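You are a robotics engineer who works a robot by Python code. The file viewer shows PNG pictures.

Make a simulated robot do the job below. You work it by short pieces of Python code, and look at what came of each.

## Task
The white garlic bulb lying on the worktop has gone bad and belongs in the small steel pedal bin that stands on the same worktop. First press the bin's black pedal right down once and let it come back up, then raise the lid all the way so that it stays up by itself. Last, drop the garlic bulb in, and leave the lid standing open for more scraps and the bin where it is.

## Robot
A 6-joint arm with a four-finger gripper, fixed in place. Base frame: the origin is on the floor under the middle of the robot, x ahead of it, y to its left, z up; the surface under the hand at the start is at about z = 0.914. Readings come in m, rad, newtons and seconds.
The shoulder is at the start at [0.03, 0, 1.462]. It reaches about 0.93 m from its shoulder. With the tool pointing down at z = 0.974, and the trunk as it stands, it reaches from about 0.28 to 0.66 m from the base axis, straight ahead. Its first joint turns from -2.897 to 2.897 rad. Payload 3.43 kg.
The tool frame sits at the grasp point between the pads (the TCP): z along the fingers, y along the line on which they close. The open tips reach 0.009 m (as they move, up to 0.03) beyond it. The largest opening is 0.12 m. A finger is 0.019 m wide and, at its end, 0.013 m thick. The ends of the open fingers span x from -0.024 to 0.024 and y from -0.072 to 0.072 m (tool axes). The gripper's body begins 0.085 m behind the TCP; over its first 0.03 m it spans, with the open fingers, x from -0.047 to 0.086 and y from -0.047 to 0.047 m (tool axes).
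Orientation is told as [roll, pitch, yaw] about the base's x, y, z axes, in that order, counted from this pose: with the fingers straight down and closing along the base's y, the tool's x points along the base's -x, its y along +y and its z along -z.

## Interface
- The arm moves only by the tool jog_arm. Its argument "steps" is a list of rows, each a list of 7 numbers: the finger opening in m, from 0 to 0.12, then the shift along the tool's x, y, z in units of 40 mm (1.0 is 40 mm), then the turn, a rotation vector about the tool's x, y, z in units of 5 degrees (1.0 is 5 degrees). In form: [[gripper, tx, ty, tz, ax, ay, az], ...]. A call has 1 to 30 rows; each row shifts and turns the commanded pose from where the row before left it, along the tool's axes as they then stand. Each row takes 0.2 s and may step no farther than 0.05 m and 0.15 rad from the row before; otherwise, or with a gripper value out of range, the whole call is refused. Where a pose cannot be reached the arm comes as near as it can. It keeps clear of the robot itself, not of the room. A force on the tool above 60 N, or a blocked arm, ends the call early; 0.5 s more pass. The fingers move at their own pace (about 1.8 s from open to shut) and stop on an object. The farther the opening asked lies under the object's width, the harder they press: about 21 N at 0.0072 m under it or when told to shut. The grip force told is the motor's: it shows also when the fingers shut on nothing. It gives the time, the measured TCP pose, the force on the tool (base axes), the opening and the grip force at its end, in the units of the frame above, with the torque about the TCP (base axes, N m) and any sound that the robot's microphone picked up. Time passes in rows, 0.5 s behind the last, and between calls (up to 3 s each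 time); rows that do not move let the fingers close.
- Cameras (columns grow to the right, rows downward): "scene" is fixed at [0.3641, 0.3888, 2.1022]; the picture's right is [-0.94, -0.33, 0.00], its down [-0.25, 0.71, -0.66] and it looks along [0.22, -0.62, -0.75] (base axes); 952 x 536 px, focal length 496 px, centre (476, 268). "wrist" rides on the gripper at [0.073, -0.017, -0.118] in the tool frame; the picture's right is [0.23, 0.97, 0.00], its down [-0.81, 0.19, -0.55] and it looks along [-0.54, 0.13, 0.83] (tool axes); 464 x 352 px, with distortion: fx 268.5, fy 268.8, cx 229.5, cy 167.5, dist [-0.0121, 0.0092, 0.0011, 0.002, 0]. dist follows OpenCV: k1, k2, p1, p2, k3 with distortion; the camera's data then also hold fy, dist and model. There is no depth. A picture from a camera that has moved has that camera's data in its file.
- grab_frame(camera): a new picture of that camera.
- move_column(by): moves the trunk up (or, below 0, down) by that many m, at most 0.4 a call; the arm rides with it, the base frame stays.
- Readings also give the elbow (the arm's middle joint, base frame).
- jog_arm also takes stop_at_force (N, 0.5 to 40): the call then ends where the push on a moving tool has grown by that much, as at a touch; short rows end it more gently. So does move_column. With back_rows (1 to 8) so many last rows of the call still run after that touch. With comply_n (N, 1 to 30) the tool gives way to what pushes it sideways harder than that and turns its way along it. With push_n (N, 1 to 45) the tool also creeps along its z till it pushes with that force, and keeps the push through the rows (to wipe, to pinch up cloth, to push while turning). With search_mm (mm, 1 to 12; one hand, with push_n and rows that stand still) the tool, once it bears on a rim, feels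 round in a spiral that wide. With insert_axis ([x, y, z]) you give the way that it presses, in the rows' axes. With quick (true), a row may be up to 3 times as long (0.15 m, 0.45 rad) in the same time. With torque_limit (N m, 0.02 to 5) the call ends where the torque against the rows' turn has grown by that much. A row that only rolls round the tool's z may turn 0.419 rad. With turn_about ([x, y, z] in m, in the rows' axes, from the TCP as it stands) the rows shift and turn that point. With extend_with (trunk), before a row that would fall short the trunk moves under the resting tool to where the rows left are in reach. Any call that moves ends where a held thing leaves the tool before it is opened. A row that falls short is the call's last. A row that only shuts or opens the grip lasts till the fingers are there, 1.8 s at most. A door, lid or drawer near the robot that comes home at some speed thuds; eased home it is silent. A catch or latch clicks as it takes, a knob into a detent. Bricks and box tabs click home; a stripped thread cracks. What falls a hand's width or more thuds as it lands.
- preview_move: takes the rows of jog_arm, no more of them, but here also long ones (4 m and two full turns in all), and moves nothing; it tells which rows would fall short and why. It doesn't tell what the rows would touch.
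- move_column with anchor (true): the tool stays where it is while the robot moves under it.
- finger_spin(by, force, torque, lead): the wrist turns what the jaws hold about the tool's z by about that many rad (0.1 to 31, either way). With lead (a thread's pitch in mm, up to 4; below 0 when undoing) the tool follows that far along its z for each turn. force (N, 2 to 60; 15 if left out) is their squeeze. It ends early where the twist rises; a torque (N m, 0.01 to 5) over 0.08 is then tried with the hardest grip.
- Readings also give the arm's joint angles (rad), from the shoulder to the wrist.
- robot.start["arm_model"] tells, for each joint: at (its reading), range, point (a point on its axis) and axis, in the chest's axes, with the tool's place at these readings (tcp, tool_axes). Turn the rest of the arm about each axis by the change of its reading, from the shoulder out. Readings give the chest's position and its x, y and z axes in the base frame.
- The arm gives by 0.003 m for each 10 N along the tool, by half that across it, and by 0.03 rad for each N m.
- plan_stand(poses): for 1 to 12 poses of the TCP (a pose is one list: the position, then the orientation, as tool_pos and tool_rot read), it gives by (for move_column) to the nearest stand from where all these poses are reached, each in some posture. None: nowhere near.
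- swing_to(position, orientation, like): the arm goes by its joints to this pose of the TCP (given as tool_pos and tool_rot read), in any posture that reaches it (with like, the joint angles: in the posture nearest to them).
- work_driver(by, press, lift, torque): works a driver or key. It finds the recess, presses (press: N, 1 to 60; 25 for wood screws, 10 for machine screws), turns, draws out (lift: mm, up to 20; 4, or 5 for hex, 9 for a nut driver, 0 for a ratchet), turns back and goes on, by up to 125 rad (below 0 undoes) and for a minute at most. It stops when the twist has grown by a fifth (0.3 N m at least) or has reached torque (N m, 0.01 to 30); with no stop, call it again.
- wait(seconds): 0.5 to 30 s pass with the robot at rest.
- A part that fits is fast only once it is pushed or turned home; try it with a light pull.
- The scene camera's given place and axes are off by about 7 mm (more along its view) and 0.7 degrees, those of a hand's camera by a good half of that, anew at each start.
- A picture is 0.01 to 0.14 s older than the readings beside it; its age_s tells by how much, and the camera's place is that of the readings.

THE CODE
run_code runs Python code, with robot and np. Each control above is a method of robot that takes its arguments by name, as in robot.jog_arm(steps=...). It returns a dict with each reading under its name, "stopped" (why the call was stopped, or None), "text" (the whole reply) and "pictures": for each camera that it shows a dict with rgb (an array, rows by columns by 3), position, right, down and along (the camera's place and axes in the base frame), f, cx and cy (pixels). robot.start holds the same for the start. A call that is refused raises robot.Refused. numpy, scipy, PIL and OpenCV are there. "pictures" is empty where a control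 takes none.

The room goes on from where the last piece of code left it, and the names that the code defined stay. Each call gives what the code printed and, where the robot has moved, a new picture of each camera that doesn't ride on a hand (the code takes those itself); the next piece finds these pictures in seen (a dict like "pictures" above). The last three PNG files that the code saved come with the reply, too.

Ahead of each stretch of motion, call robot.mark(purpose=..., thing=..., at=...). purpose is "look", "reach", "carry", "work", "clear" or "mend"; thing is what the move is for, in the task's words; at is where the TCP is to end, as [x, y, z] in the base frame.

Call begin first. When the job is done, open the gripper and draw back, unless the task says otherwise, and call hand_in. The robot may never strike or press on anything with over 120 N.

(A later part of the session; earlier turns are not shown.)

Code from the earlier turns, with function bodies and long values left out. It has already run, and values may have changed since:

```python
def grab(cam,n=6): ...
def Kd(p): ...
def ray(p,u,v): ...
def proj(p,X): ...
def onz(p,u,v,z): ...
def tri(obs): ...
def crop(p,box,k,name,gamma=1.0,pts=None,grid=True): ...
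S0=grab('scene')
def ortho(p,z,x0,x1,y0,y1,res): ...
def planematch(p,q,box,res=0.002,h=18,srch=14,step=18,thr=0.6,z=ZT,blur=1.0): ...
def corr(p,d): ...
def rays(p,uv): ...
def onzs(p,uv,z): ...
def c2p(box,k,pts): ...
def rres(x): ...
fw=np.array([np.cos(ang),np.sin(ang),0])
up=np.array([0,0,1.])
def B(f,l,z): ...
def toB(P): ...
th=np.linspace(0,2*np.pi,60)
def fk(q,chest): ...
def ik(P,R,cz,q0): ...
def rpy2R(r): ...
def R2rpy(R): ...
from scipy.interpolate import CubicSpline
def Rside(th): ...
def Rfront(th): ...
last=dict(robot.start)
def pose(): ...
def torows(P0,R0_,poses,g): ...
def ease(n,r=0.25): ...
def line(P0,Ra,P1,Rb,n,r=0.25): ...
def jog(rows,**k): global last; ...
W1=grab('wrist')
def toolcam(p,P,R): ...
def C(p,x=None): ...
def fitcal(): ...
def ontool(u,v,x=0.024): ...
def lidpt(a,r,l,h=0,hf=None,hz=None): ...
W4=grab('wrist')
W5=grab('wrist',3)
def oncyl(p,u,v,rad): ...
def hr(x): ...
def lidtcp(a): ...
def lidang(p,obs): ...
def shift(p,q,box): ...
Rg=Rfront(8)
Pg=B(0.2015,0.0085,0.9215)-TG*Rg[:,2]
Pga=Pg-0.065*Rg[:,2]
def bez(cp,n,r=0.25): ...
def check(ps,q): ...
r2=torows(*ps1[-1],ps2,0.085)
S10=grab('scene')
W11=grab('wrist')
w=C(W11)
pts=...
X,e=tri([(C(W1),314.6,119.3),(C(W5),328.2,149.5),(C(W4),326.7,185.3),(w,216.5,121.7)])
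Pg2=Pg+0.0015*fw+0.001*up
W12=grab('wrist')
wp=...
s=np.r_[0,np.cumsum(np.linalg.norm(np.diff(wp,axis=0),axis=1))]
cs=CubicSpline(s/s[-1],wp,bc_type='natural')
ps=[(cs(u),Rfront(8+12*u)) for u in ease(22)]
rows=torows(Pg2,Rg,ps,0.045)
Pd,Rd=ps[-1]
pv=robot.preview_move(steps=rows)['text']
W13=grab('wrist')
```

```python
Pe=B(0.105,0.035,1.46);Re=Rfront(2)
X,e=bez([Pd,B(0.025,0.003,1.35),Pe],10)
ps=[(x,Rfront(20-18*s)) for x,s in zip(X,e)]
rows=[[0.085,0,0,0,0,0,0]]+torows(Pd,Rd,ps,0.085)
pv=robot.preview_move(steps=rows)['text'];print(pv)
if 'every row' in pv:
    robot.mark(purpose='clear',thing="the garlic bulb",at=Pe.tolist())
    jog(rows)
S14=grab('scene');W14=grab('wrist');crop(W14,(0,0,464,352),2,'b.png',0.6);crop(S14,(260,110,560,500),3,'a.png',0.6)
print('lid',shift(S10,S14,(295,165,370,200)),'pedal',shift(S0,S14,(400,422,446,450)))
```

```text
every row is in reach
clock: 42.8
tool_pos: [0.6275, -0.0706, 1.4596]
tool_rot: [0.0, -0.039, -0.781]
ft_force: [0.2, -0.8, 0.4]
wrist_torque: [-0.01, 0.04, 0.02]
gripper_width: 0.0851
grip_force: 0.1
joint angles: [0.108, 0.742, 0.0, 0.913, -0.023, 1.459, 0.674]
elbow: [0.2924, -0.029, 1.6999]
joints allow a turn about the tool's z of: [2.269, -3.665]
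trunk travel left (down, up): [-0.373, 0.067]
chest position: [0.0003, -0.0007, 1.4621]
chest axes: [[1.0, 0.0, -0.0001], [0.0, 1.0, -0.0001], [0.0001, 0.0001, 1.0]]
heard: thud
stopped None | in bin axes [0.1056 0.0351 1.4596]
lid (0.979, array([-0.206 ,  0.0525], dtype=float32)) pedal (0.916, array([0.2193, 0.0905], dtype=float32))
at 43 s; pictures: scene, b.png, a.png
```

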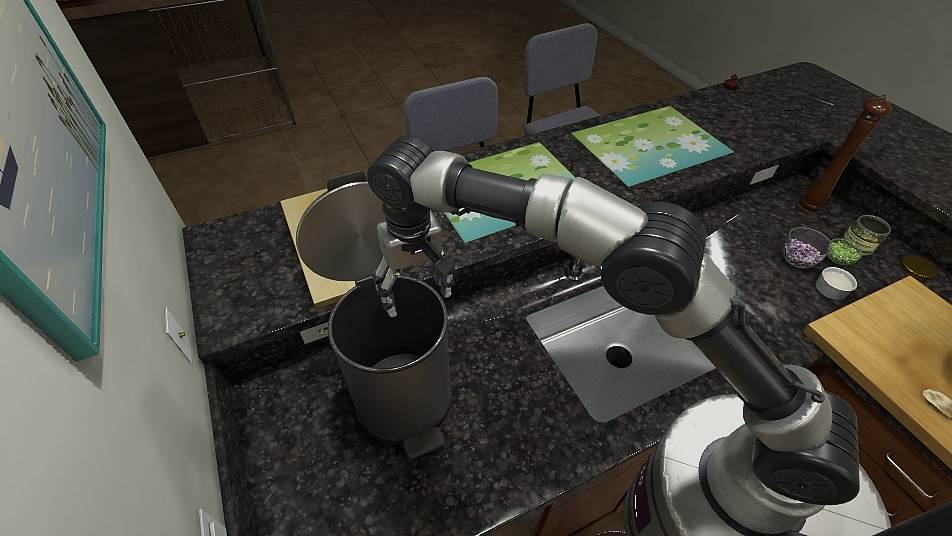

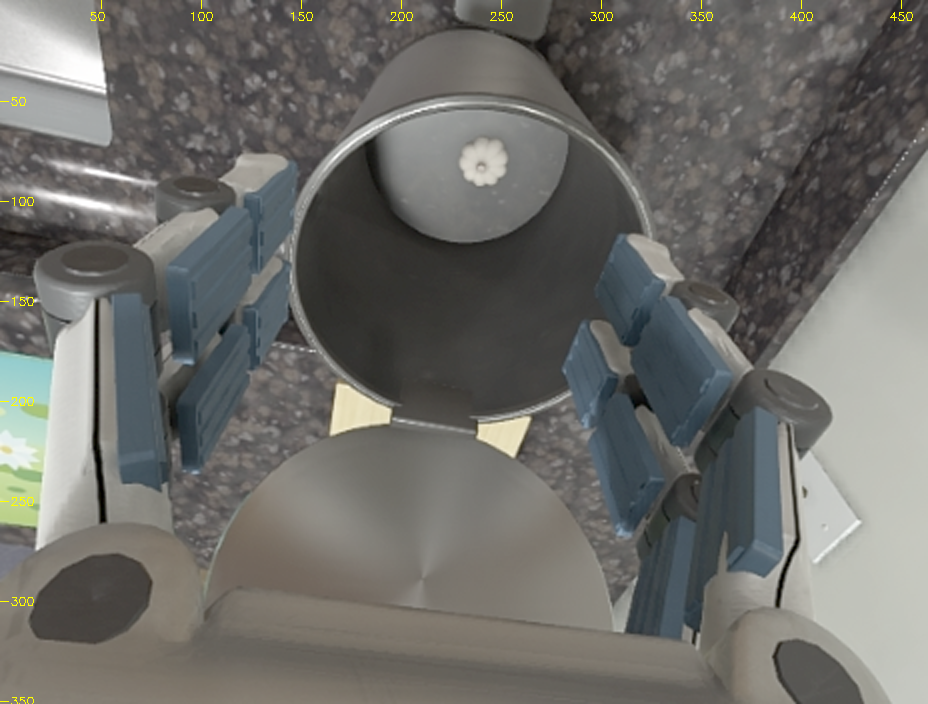

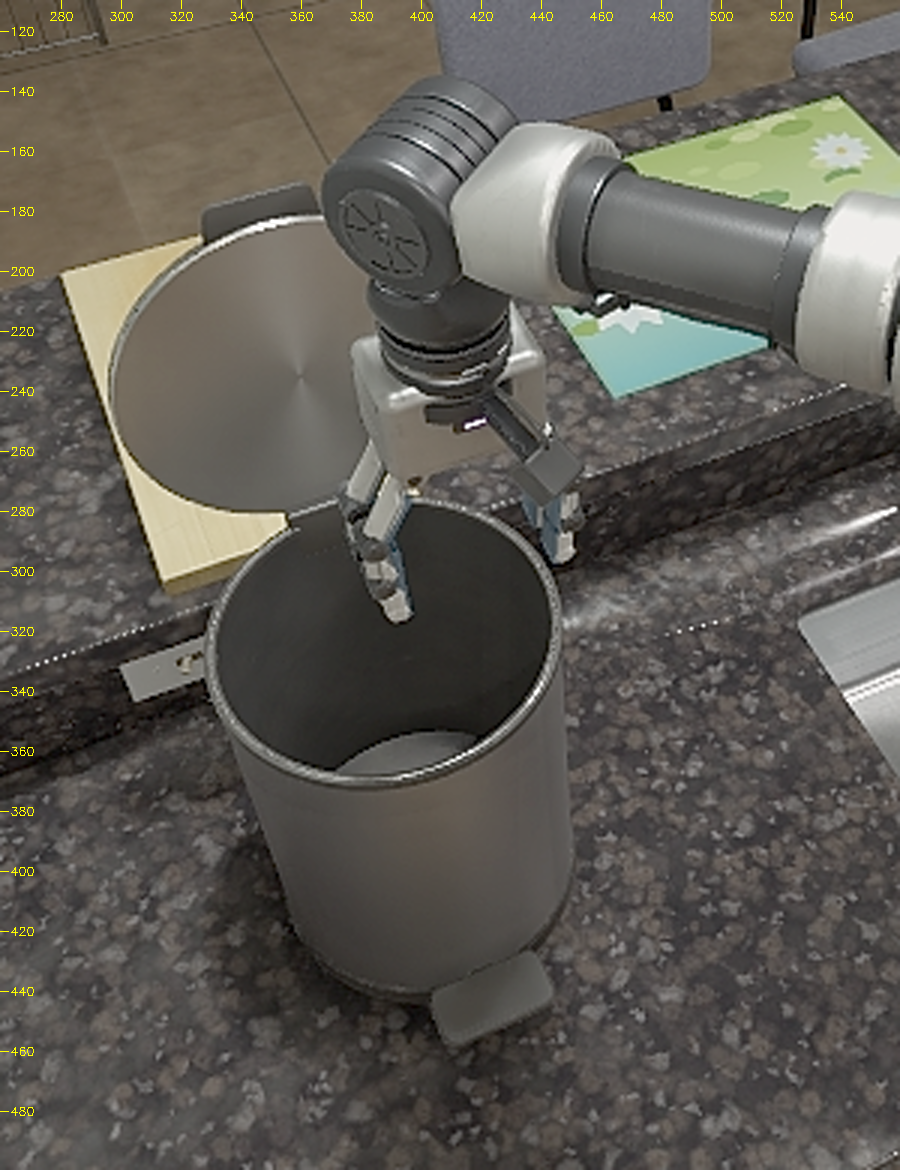

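Request:
hand_in()

```text
Handed in.
```

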